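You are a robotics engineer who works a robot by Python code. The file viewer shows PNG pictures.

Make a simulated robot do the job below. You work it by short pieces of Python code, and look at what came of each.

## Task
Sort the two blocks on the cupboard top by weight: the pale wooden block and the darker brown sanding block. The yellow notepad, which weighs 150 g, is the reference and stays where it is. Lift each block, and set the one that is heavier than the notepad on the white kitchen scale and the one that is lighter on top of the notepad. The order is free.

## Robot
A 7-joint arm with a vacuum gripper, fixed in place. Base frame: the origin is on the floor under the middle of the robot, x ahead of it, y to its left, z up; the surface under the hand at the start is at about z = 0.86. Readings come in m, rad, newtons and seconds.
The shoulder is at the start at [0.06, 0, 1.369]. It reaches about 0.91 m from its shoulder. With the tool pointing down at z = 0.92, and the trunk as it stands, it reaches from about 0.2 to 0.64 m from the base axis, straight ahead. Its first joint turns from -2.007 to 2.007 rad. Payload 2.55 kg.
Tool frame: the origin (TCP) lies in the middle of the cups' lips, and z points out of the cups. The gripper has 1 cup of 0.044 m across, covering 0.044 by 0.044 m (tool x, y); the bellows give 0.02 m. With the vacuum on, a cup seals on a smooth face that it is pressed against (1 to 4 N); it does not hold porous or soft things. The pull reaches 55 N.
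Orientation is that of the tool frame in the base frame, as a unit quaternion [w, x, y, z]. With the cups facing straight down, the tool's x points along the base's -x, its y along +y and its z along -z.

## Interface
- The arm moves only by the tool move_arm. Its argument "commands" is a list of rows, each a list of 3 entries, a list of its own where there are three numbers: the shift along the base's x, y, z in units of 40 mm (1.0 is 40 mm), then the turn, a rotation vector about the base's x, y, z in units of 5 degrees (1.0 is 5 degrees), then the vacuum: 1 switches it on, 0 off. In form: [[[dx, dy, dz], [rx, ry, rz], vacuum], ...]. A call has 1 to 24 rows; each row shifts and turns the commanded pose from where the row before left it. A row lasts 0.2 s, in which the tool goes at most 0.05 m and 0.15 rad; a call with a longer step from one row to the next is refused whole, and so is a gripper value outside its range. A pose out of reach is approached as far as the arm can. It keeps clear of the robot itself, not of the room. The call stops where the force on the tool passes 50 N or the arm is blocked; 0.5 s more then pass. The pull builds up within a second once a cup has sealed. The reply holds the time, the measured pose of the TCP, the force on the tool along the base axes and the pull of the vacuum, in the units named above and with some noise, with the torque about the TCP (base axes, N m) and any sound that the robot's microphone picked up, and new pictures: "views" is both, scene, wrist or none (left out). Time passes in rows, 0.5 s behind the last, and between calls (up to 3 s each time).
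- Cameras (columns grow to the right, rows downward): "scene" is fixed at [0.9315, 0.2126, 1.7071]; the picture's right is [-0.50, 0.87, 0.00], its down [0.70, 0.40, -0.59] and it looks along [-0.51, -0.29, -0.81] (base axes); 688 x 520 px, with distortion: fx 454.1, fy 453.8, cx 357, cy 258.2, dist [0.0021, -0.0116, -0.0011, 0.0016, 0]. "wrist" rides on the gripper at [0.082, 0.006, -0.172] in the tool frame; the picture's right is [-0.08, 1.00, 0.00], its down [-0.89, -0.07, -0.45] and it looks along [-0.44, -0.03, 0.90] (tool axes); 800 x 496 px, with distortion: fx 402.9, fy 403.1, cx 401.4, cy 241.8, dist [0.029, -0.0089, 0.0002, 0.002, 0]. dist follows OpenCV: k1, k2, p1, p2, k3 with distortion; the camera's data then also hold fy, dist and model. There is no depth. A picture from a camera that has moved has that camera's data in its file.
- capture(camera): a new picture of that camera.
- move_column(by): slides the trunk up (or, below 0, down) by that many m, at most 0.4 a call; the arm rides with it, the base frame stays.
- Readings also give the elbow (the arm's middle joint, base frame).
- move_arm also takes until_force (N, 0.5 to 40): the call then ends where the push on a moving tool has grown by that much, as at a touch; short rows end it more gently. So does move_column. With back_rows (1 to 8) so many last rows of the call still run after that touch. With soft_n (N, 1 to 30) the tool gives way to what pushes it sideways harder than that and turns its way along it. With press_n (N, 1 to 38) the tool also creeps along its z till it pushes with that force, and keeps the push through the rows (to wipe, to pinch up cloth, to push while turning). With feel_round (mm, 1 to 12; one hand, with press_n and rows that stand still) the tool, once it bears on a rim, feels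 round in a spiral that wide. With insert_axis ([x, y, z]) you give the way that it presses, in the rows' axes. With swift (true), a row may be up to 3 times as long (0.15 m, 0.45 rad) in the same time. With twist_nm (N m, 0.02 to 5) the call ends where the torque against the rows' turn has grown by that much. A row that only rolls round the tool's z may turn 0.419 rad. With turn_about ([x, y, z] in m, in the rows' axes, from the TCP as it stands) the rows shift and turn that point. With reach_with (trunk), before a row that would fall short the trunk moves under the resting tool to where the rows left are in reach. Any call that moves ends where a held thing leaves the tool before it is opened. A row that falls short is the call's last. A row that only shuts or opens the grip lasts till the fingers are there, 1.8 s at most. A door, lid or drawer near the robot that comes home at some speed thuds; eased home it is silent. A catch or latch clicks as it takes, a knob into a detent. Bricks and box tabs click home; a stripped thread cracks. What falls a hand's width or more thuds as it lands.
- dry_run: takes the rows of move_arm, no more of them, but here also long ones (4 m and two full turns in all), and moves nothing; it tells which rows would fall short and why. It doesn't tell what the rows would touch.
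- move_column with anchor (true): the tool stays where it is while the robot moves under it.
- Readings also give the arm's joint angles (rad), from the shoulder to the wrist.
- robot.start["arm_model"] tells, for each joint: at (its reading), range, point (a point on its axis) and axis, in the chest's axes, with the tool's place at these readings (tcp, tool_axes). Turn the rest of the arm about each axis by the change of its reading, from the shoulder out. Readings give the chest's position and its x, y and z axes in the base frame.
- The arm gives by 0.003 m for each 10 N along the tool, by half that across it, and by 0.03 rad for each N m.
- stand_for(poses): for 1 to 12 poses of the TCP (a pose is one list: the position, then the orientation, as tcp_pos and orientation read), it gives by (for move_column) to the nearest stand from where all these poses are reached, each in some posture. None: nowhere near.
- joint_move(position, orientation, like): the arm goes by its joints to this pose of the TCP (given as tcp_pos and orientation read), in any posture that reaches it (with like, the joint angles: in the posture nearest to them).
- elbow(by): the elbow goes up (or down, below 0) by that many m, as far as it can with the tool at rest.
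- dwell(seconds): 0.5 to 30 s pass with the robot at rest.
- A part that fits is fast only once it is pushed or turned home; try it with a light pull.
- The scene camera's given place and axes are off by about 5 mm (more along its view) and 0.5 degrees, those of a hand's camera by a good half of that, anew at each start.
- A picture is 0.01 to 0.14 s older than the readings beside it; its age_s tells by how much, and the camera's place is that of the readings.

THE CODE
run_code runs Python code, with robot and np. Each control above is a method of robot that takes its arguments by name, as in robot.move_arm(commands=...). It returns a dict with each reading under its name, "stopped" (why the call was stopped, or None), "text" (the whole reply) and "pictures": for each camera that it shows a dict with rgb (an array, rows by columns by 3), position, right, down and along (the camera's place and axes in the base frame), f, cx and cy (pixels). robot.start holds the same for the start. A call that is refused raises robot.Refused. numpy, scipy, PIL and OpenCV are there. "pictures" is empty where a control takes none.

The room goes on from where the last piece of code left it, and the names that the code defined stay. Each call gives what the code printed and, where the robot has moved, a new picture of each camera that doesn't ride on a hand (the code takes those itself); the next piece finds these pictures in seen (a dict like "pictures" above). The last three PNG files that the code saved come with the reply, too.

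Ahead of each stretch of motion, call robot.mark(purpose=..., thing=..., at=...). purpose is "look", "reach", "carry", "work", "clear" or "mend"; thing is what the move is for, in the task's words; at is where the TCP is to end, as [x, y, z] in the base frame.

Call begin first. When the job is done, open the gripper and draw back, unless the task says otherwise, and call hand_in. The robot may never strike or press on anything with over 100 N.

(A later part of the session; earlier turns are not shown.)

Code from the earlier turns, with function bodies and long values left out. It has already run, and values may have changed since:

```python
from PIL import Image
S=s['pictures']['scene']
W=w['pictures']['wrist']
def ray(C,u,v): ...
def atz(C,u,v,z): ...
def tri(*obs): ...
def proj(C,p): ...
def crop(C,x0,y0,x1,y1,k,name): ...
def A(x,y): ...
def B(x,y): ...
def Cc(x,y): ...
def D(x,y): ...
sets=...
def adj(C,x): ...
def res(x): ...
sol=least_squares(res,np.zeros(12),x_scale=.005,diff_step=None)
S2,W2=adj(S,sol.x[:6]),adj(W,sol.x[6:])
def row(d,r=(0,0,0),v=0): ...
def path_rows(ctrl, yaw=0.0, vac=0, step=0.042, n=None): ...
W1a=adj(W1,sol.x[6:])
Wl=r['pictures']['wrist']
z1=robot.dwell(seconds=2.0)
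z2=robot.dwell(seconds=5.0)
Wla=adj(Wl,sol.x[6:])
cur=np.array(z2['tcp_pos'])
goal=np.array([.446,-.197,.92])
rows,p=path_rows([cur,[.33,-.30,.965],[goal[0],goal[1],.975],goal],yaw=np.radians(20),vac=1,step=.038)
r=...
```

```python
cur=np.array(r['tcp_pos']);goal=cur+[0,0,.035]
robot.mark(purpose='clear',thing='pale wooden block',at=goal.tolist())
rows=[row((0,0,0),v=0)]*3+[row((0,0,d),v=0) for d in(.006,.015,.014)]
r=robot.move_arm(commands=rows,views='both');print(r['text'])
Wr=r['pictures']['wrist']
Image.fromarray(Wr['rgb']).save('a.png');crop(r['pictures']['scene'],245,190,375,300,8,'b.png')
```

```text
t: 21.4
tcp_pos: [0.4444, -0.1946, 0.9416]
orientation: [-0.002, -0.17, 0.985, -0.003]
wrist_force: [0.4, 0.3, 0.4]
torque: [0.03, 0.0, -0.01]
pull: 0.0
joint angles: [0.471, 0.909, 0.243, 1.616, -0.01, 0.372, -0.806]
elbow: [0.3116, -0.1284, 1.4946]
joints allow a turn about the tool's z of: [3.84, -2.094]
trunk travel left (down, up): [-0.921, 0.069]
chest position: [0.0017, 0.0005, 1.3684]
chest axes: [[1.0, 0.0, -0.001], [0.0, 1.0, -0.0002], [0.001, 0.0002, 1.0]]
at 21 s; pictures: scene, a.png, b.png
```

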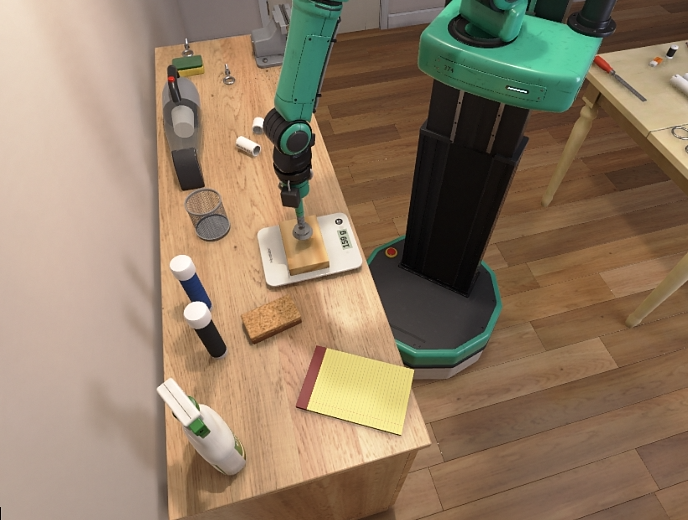

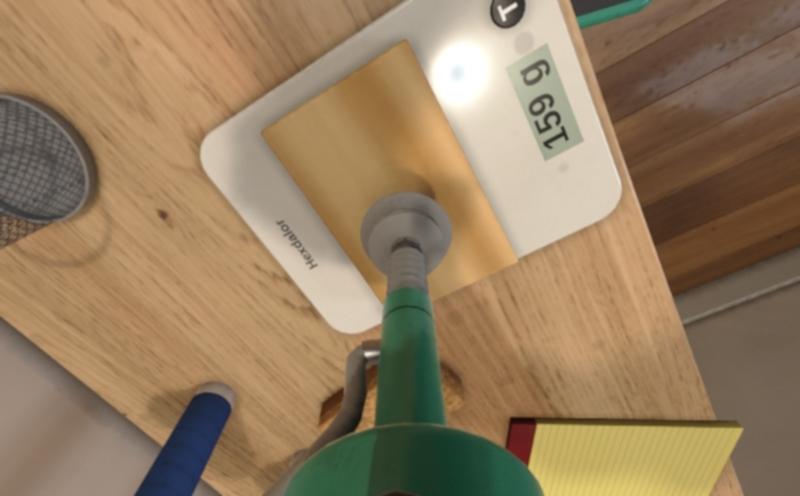

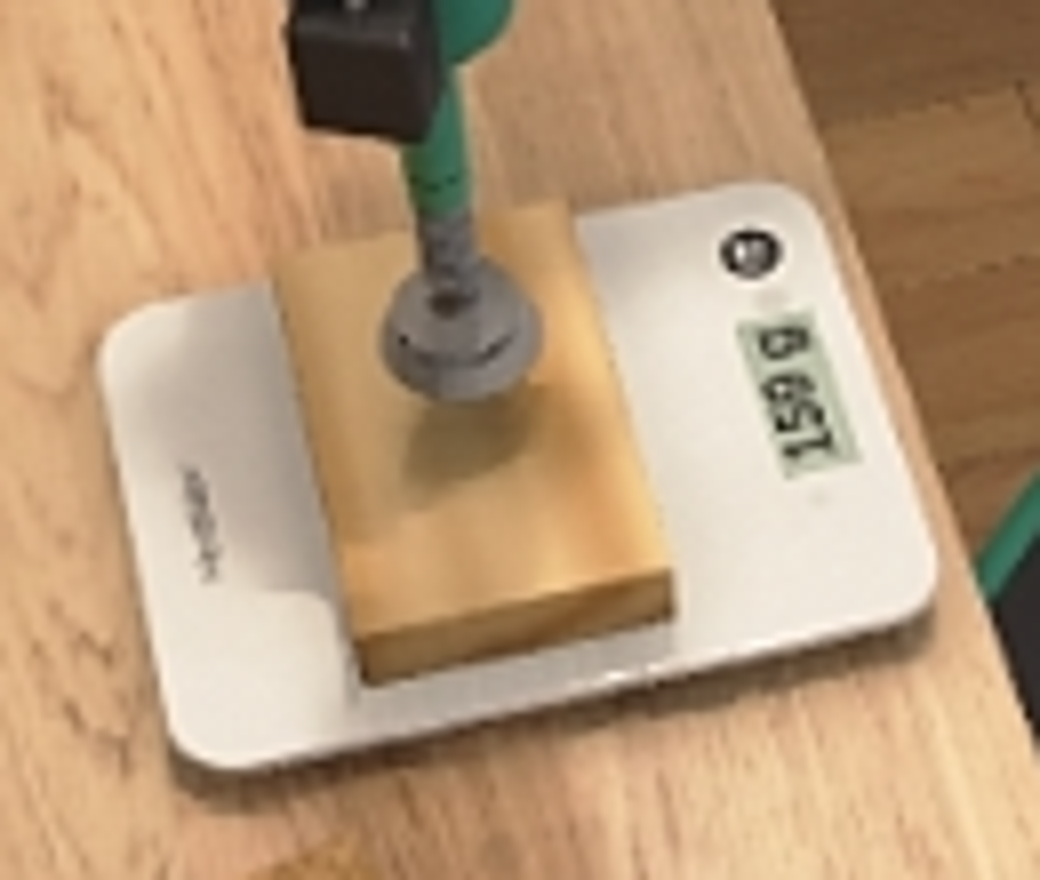

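```python
cur=np.array(r['tcp_pos']);goal=np.array([.623,-.1605,.905])
rows,p=path_rows([cur,[.50,-.184,.955],[goal[0],goal[1],.96],goal],vac=0,step=.04)
d=robot.dry_run(commands=rows+[row((0,0,-.025))]);print(d['text'])
if 'every row' in d['text']:
    robot.mark(purpose='reach',thing='brown sanding block',at=[.623,-.1605,.886])
    r=robot.move_arm(commands=rows,views='both');print(r['text'])
    W3=r['pictures']['wrist']
    Image.fromarray(W3['rgb']).save('a.png');crop(r['pictures']['scene'],190,240,320,370,8,'b.png')
    z3=robot.dwell(seconds=1.5);print(z3['text'])
```

```text
every row is in reach
t: 23.4
tcp_pos: [0.6232, -0.1649, 0.9042]
orientation: [-0.002, -0.17, 0.985, -0.003]
wrist_force: [-0.8, 0.1, 0.4]
torque: [-0.01, 0.0, 0.0]
pull: 0.1
joint angles: [0.281, 1.553, -0.045, 0.733, -0.005, 0.901, -0.623]
elbow: [0.3638, -0.0901, 1.3458]
joints allow a turn about the tool's z of: [3.491, -2.269]
trunk travel left (down, up): [-0.921, 0.069]
chest position: [0.0016, 0.0006, 1.3695]
chest axes: [[1.0, 0.0, -0.0017], [0.0, 1.0, -0.0004], [0.0017, 0.0004, 1.0]]
t: 24.9
tcp_pos: [0.623, -0.165, 0.9039]
orientation: [-0.002, -0.17, 0.985, -0.003]
wrist_force: [0.5, -0.3, 0.7]
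mean force: [0.21, 0.04, 0.02]
torque: [0.0, -0.01, 0.0]
pull: 0.0
joint angles: [0.283, 1.55, -0.044, 0.738, -0.005, 0.897, -0.623]
elbow: [0.3626, -0.0889, 1.3439]
trunk travel left (down, up): [-0.921, 0.069]
chest position: [0.0017, 0.0006, 1.3695]
chest axes: [[1.0, 0.0, -0.0017], [0.0, 1.0, -0.0004], [0.0017, 0.0004, 1.0]]
at 25 s; pictures: scene, a.png, b.png
```

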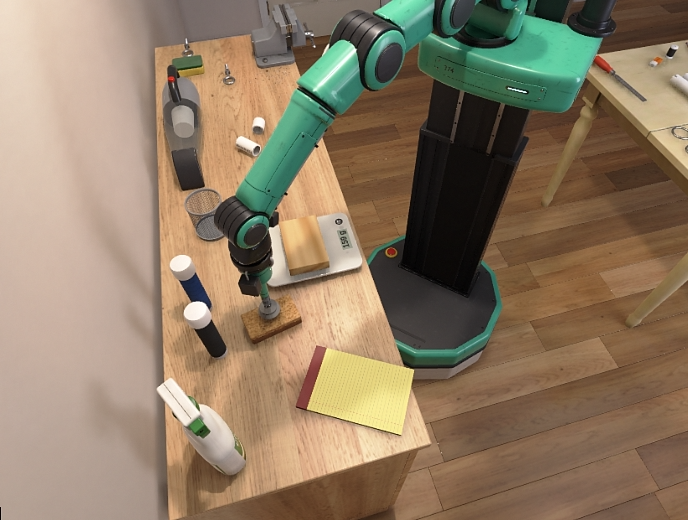

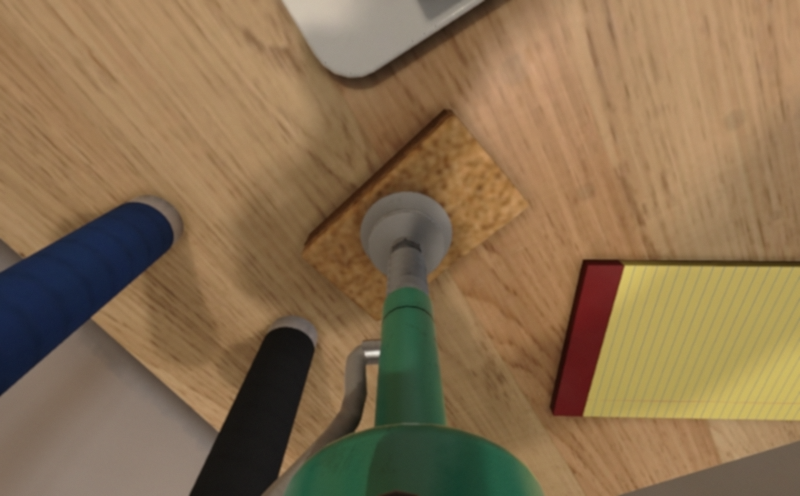

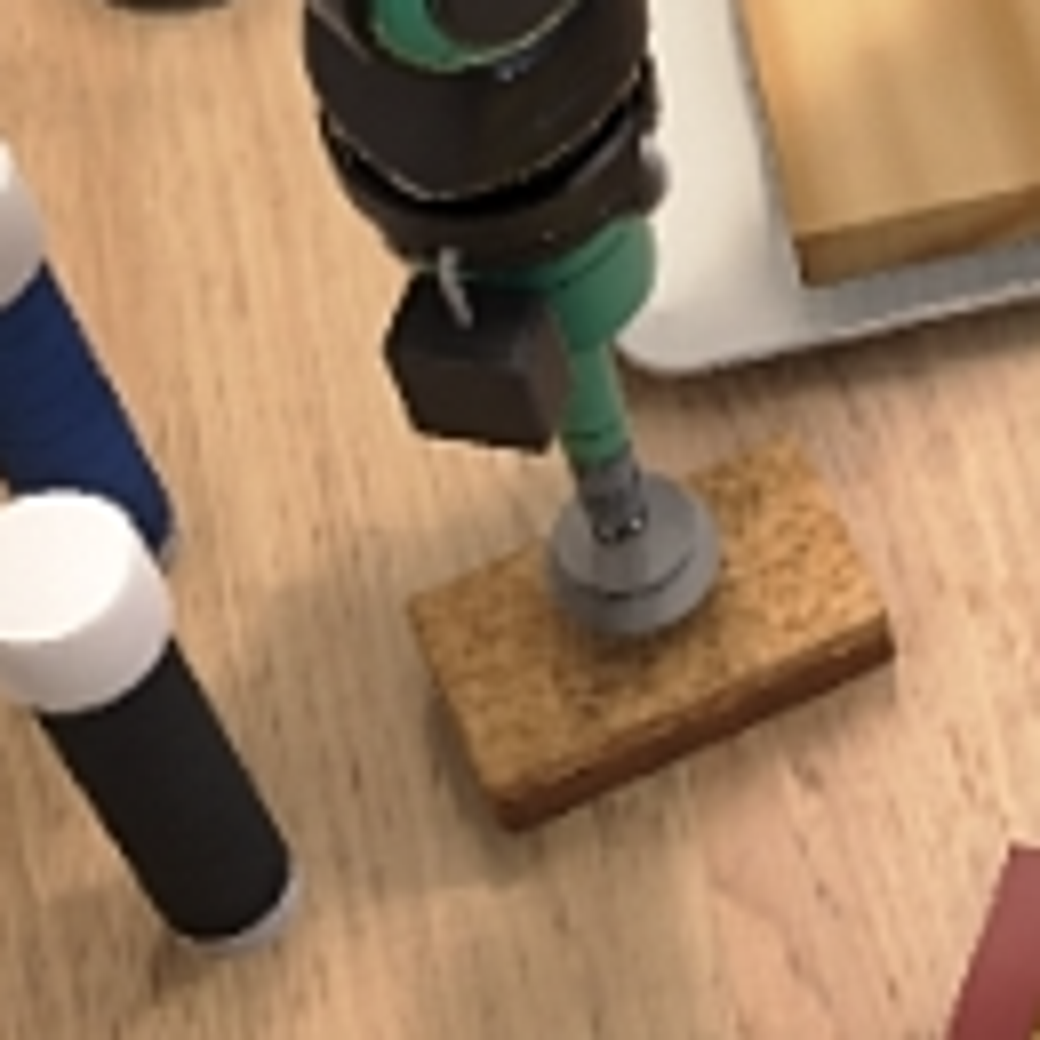

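```python
def wadj(C):
    R0=np.array([W['right'],W['down'],W['along']]).T;R1=np.array([C['right'],C['down'],C['along']]).T;M=R1@R0.T
    return adj(C,np.r_[M@sol.x[6:9],M@sol.x[9:]])
W3a=wadj(W3)
cc=[]
for i,uv in [(0,(453,113)),(1,(531,207)),(3,(304,253))]:
    t=tri((W3a,*uv),(S2,*sets['cork'][i][1][1:]));print(t,atz(W3a,*uv,.886));cc.append(t[0])
print((cc[1]+cc[2])/2)
for i,uv in [(0,(585,263)),(3,(552,415))]:
    print(tri((W3a,*uv),(S2,*sets['pad'][i][1][1:])))
crop(W3,280,90,560,340,4,'a.png')
print(robot.dry_run(commands=[row((.001,.004,-.008)),row((0,0,-.016))])['text'])
```

```text
(array([ 0.5655, -0.1572,  0.8912]), [np.float64(0.0003960300724723881), np.float64(0.0003960300724723703)]) [ 0.5664 -0.1566  0.886 ]
(array([ 0.5973, -0.1061,  0.8912]), [np.float64(0.0007614722961351147), np.float64(0.0007614722961352018)]) [ 0.5994 -0.1044  0.886 ]
(array([ 0.6553, -0.2116,  0.8877]), [np.float64(0.0014221510894175502), np.float64(0.0014221510894176699)]) [ 0.6555 -0.2105  0.886 ]
[ 0.6263 -0.1588  0.8895]
(array([ 0.6287, -0.0508,  0.8668]), [np.float64(0.001021100517244411), np.float64(0.0010211005172442386)])
(array([ 0.7499, -0.0176,  0.8675]), [np.float64(0.0005883185345416207), np.float64(0.0005883185345416193)])
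every row is in reach
at 25 s; pictures: scene, a.png
```

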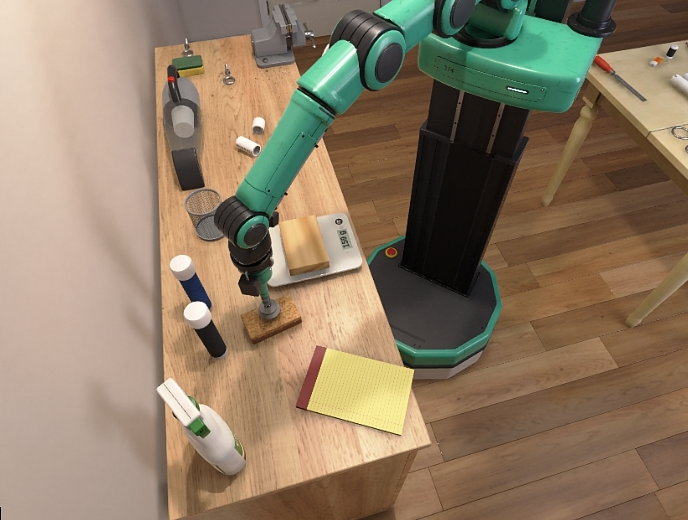

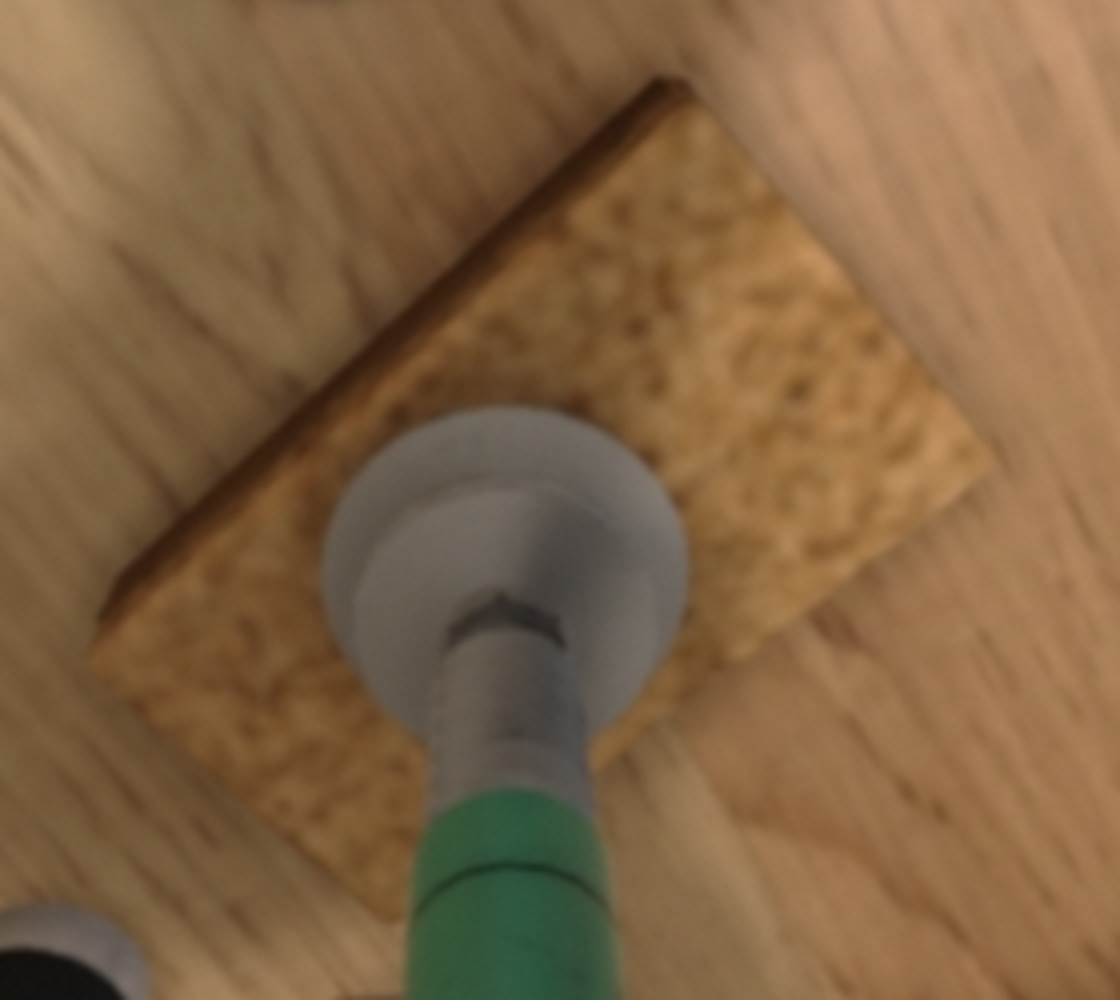

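```python
robot.mark(purpose='reach',thing='brown sanding block',at=[.624,-.159,.888])
rows=[row((.0005,.003,-.003),v=1)]*2+[row((0,0,-.003),v=1)]*7
r=robot.move_arm(commands=rows,until_force=3,views='wrist');print(r['text'])
Image.fromarray(r['pictures']['wrist']['rgb']).save('a.png')
```

```text
t: 26.1
tcp_pos: [0.623, -0.1587, 0.8981]
orientation: [-0.001, -0.175, 0.985, -0.003]
wrist_force: [0.7, 0.2, -0.6]
torque: [-0.01, -0.01, 0.03]
pull: 54.7
joint angles: [0.272, 1.592, -0.056, 0.695, -0.005, 0.915, -0.623]
elbow: [0.3614, -0.0865, 1.3362]
joints allow a turn about the tool's z of: [3.491, -2.269]
trunk travel left (down, up): [-0.921, 0.069]
chest position: [-0.0036, 0.0023, 1.3676]
chest axes: [[1.0, 0.0, 0.0023], [0.0, 1.0, -0.0014], [-0.0023, 0.0014, 1.0]]
stopped in row 4: the force on the tool changed by as much as was asked; the commanded pose now lies on the row's line, as far along as the tool got
at 26 s; pictures: scene, a.png
```

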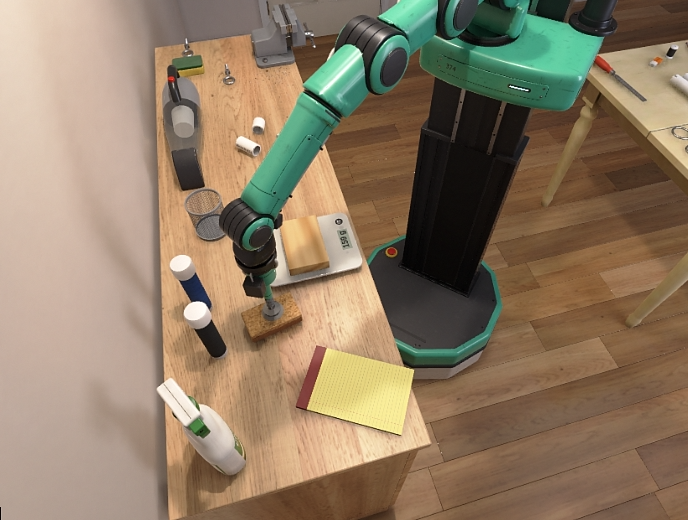

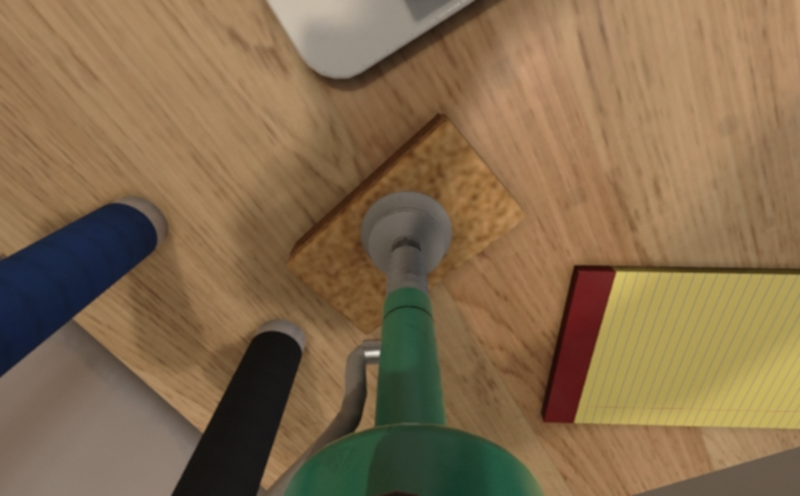

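```python
cur=np.array(r['tcp_pos']);goal=cur+[0,0.005,.042]
robot.mark(purpose='carry',thing='brown sanding block',at=goal.tolist())
rows,p=path_rows([cur,cur+[0,0,.025],goal],vac=1,step=.025)
r=robot.move_arm(commands=rows,views='both');print(r['text'])
W4=r['pictures']['wrist'];S4=r['pictures']['scene']
crop(W4,260,90,560,360,4,'a.png');crop(S4,190,240,320,370,8,'b.png')
z4=robot.dwell(seconds=2.0);print(z4['text'])
```

```text
t: 27.7
tcp_pos: [0.6234, -0.1509, 0.9403]
orientation: [-0.001, -0.175, 0.985, -0.003]
wrist_force: [1.0, -0.7, -0.1]
torque: [-0.01, 0.0, 0.01]
pull: 54.6
joint angles: [0.262, 1.447, -0.028, 0.813, -0.005, 0.913, -0.611]
elbow: [0.3671, -0.0831, 1.3771]
joints allow a turn about the tool's z of: [3.491, -2.269]
trunk travel left (down, up): [-0.921, 0.069]
chest position: [-0.0038, 0.0024, 1.3676]
chest axes: [[1.0, 0.0, 0.0026], [0.0, 1.0, -0.0015], [-0.0026, 0.0015, 1.0]]
t: 29.7
tcp_pos: [0.6237, -0.151, 0.9401]
orientation: [0.0, -0.175, 0.985, -0.004]
wrist_force: [-0.4, 0.1, 0.7]
mean force: [0.01, 0.19, -0.28]
torque: [-0.01, -0.02, 0.01]
pull: 54.6
joint angles: [0.262, 1.45, -0.03, 0.81, -0.005, 0.913, -0.611]
elbow: [0.3671, -0.0831, 1.3771]
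trunk travel left (down, up): [-0.921, 0.069]
chest position: [-0.004, 0.0024, 1.3676]
chest axes: [[1.0, 0.0, 0.0027], [0.0, 1.0, -0.0015], [-0.0027, 0.0015, 1.0]]
at 30 s; pictures: scene, a.png, b.png
```

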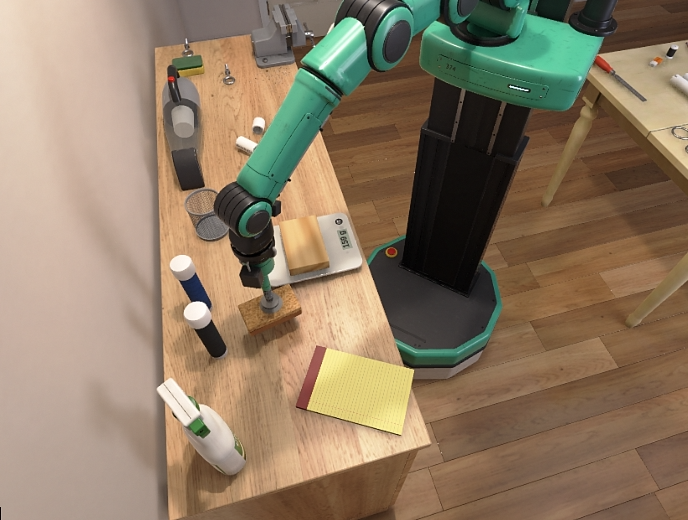

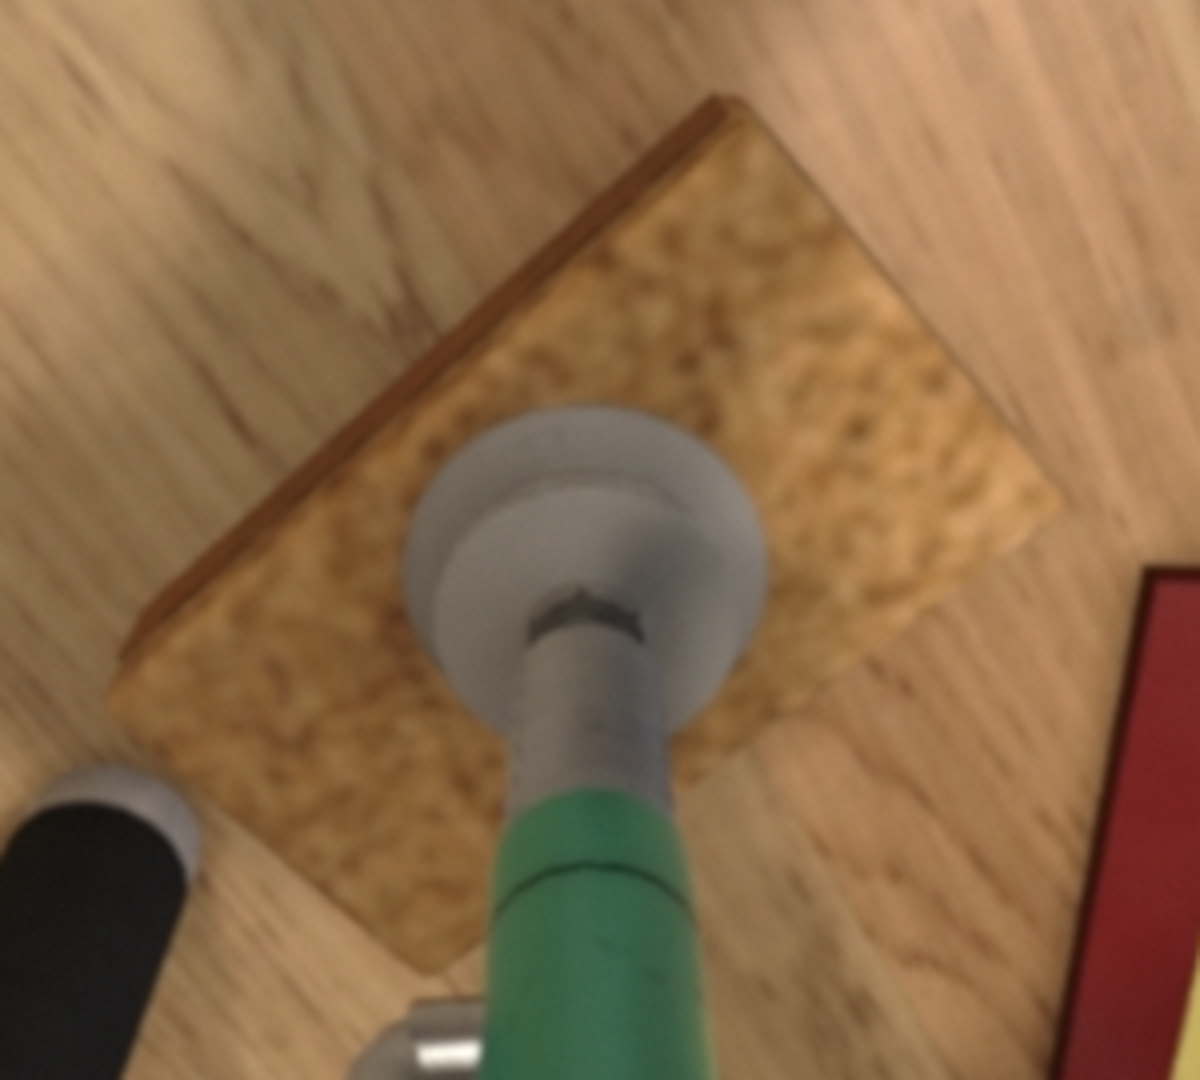

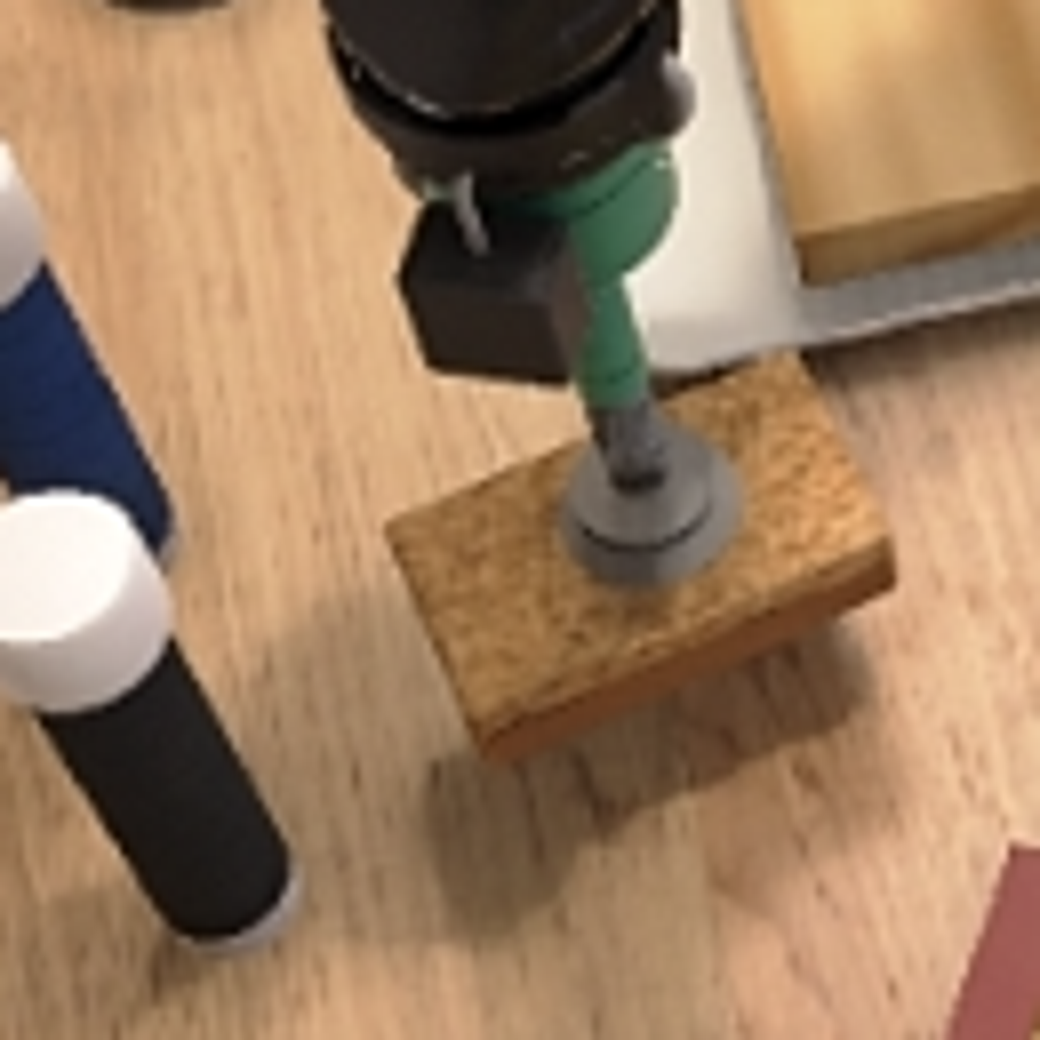

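```python
cur=np.array(z4['tcp_pos']);goal=np.array([.646,.059,.912])
rows,p=path_rows([cur,[.632,-.08,.95],[goal[0],goal[1],.96],goal],yaw=np.radians(-44),vac=1,step=.036)
d=robot.dry_run(commands=rows+[row((0,0,-.022),v=1)]);print(len(rows),d['text'])
if 'every row' in d['text']:
    robot.mark(purpose='carry',thing='brown sanding block',at=[.646,.059,.898])
    r=robot.move_arm(commands=rows);print(r['text'])
    if not r['stopped']:
        r=robot.move_arm(commands=[row((0,0,-.003),v=1)]*9,until_force=2.5,views='both');print(r['text'])
        Image.fromarray(r['pictures']['wrist']['rgb']).save('a.png');crop(r['pictures']['scene'],285,320,425,445,8,'b.png')
```

```text
9 every row is in reach
t: 31.9
tcp_pos: [0.6449, 0.0589, 0.9115]
orientation: [-0.001, 0.208, 0.978, -0.001]
wrist_force: [-0.3, 0.6, -0.4]
torque: [-0.03, -0.01, -0.02]
pull: 54.8
joint angles: [-0.098, 1.564, -0.04, 0.681, 0.002, 0.939, 0.515]
elbow: [0.3739, 0.0299, 1.339]
joints allow a turn about the tool's z of: [2.443, -3.491]
trunk travel left (down, up): [-0.921, 0.069]
chest position: [-0.003, 0.0004, 1.3686]
chest axes: [[1.0, 0.0, 0.0028], [0.0, 1.0, -0.0008], [-0.0028, 0.0008, 1.0]]
t: 33.7
tcp_pos: [0.6454, 0.0587, 0.8983]
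orientation: [0.0, 0.207, 0.978, 0.0]
wrist_force: [0.4, -0.6, -0.2]
torque: [0.02, -0.05, 0.01]
pull: 54.5
joint angles: [-0.096, 1.628, -0.058, 0.618, 0.002, 0.955, 0.513]
elbow: [0.3747, 0.0325, 1.324]
joints allow a turn about the tool's z of: [2.443, -3.491]
trunk travel left (down, up): [-0.921, 0.069]
chest position: [-0.0031, 0.0005, 1.3686]
chest axes: [[1.0, 0.0, 0.0029], [0.0, 1.0, -0.0009], [-0.0029, 0.0009, 1.0]]
stopped in row 6: the force on the tool changed by as much as was asked; the commanded pose now lies on the row's line, as far along as the tool got
at 34 s; pictures: scene, a.png, b.png
```

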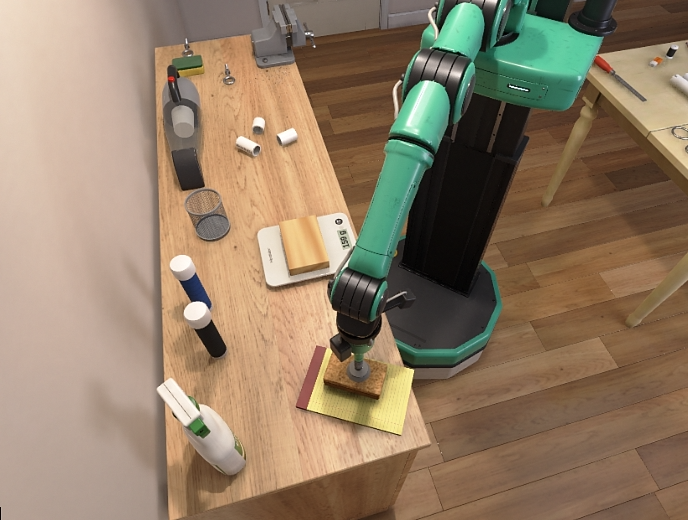

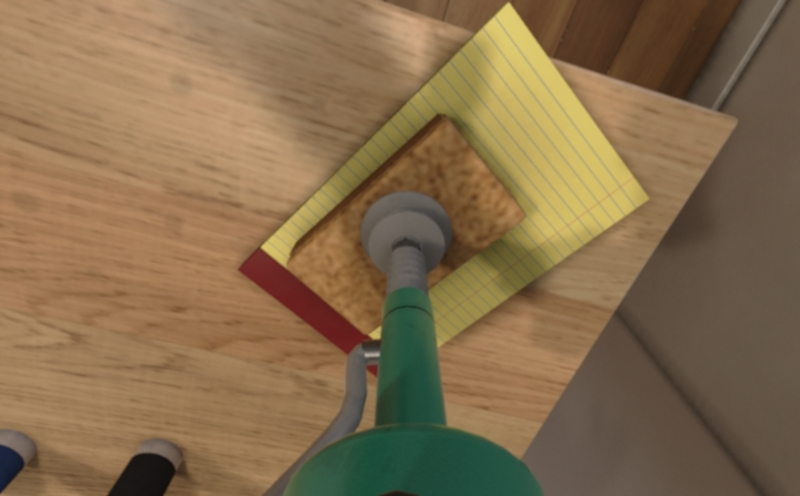

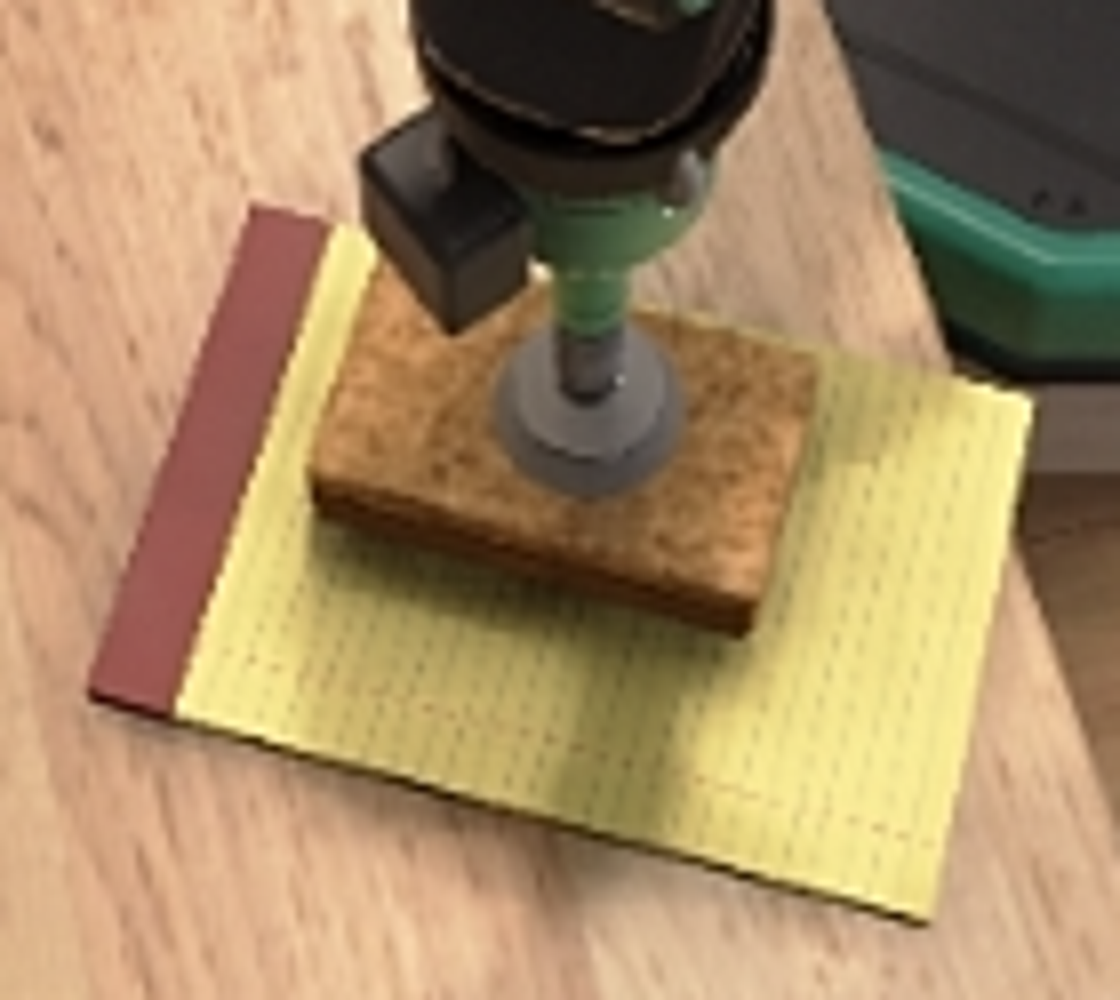

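```python
cur=np.array(r['tcp_pos']);goal=np.array([.57,.05,1.06])
rows,p=path_rows([cur,cur+[0,0,.10],goal],vac=0,step=.04)
rows=[row((0,0,0),v=0)]*3+rows
d=robot.dry_run(commands=rows);print(d['text'])
robot.mark(purpose='clear',thing='brown sanding block',at=goal.tolist())
r=robot.move_arm(commands=rows,views='both');print(r['text'])
Image.fromarray(r['pictures']['wrist']['rgb']).save('a.png');crop(r['pictures']['scene'],235,195,435,445,5,'b.png')
Image.fromarray(np.abs(r['pictures']['scene']['rgb'].astype(int)-S['rgb']).clip(0,127).astype(np.uint8)*2).save('c.png')
```

```text
every row is in reach
t: 36.5
tcp_pos: [0.5741, 0.0497, 1.0574]
orientation: [0.0, 0.207, 0.978, -0.001]
wrist_force: [-0.4, 0.4, 0.3]
torque: [0.03, 0.0, -0.02]
pull: 0.0
joint angles: [-0.094, 0.833, 0.147, 1.379, 0.0, 0.78, 0.511]
elbow: [0.3226, 0.0252, 1.5308]
joints allow a turn about the tool's z of: [2.443, -3.491]
trunk travel left (down, up): [-0.921, 0.069]
chest position: [0.0025, 0.0011, 1.3692]
chest axes: [[1.0, 0.0, -0.0015], [0.0, 1.0, -0.0013], [0.0015, 0.0013, 1.0]]
at 37 s; pictures: scene, a.png, b.png, c.png
```

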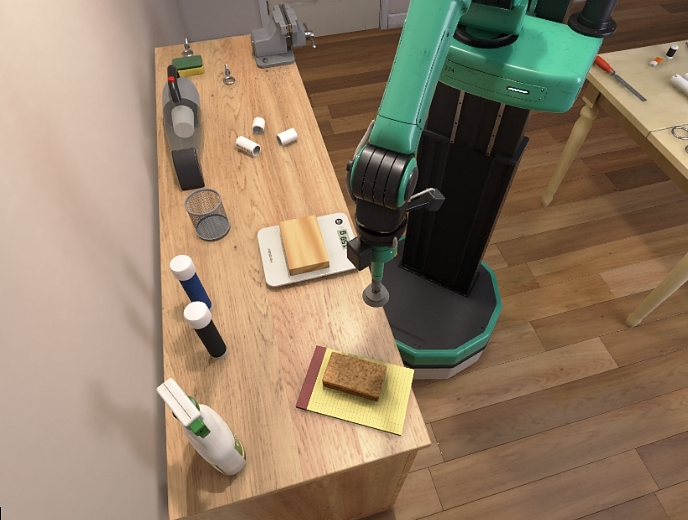

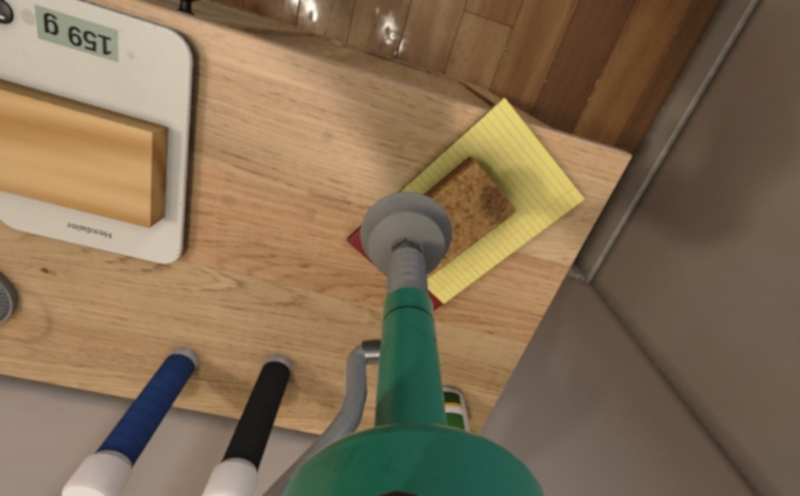

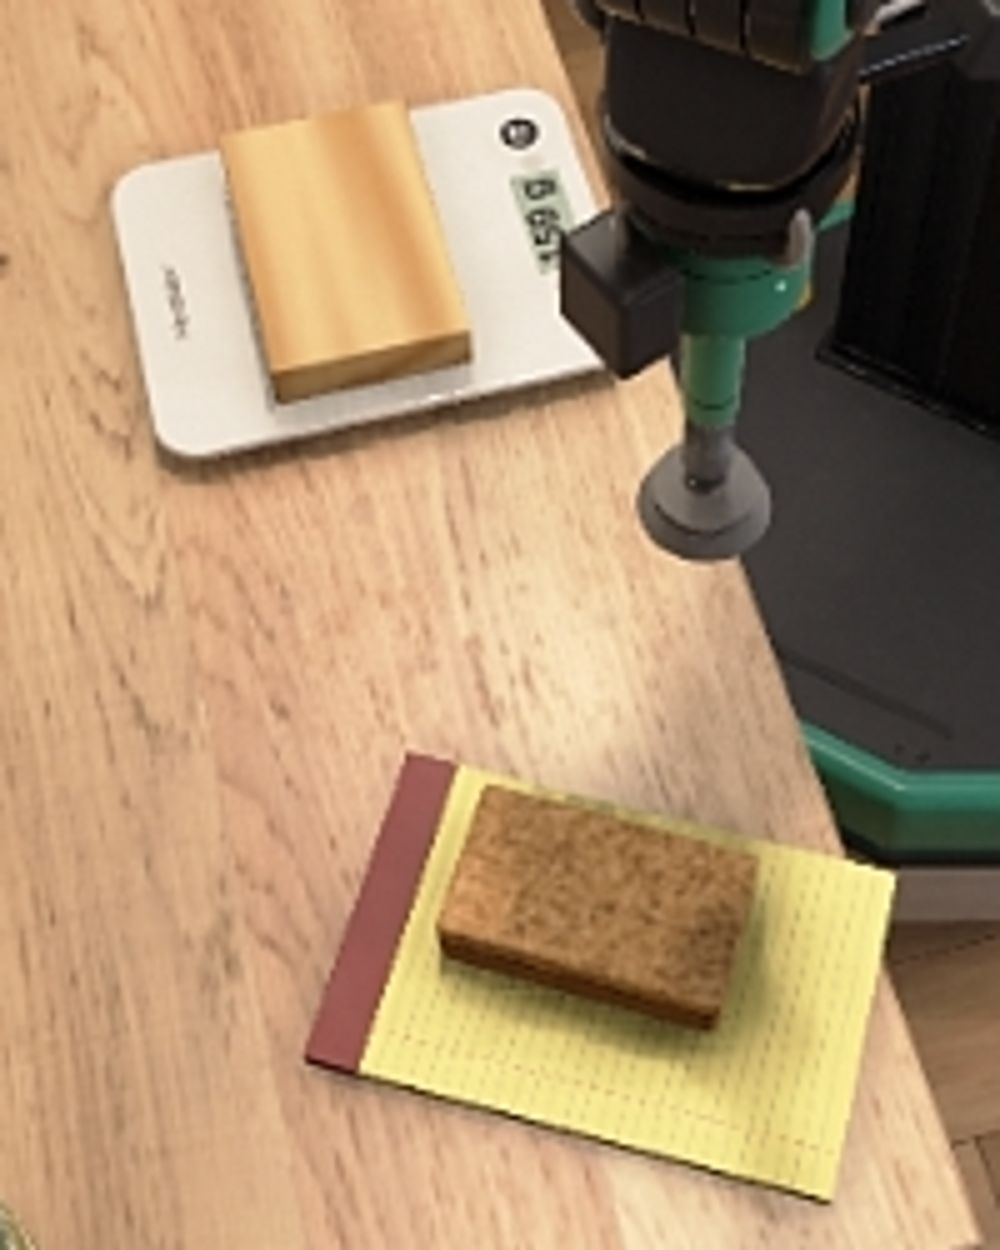

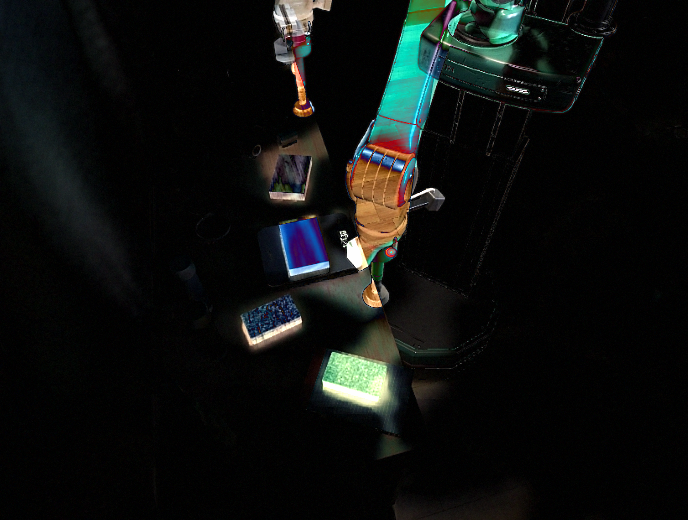

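Request:
hand_in()

```text
Handed in.
```

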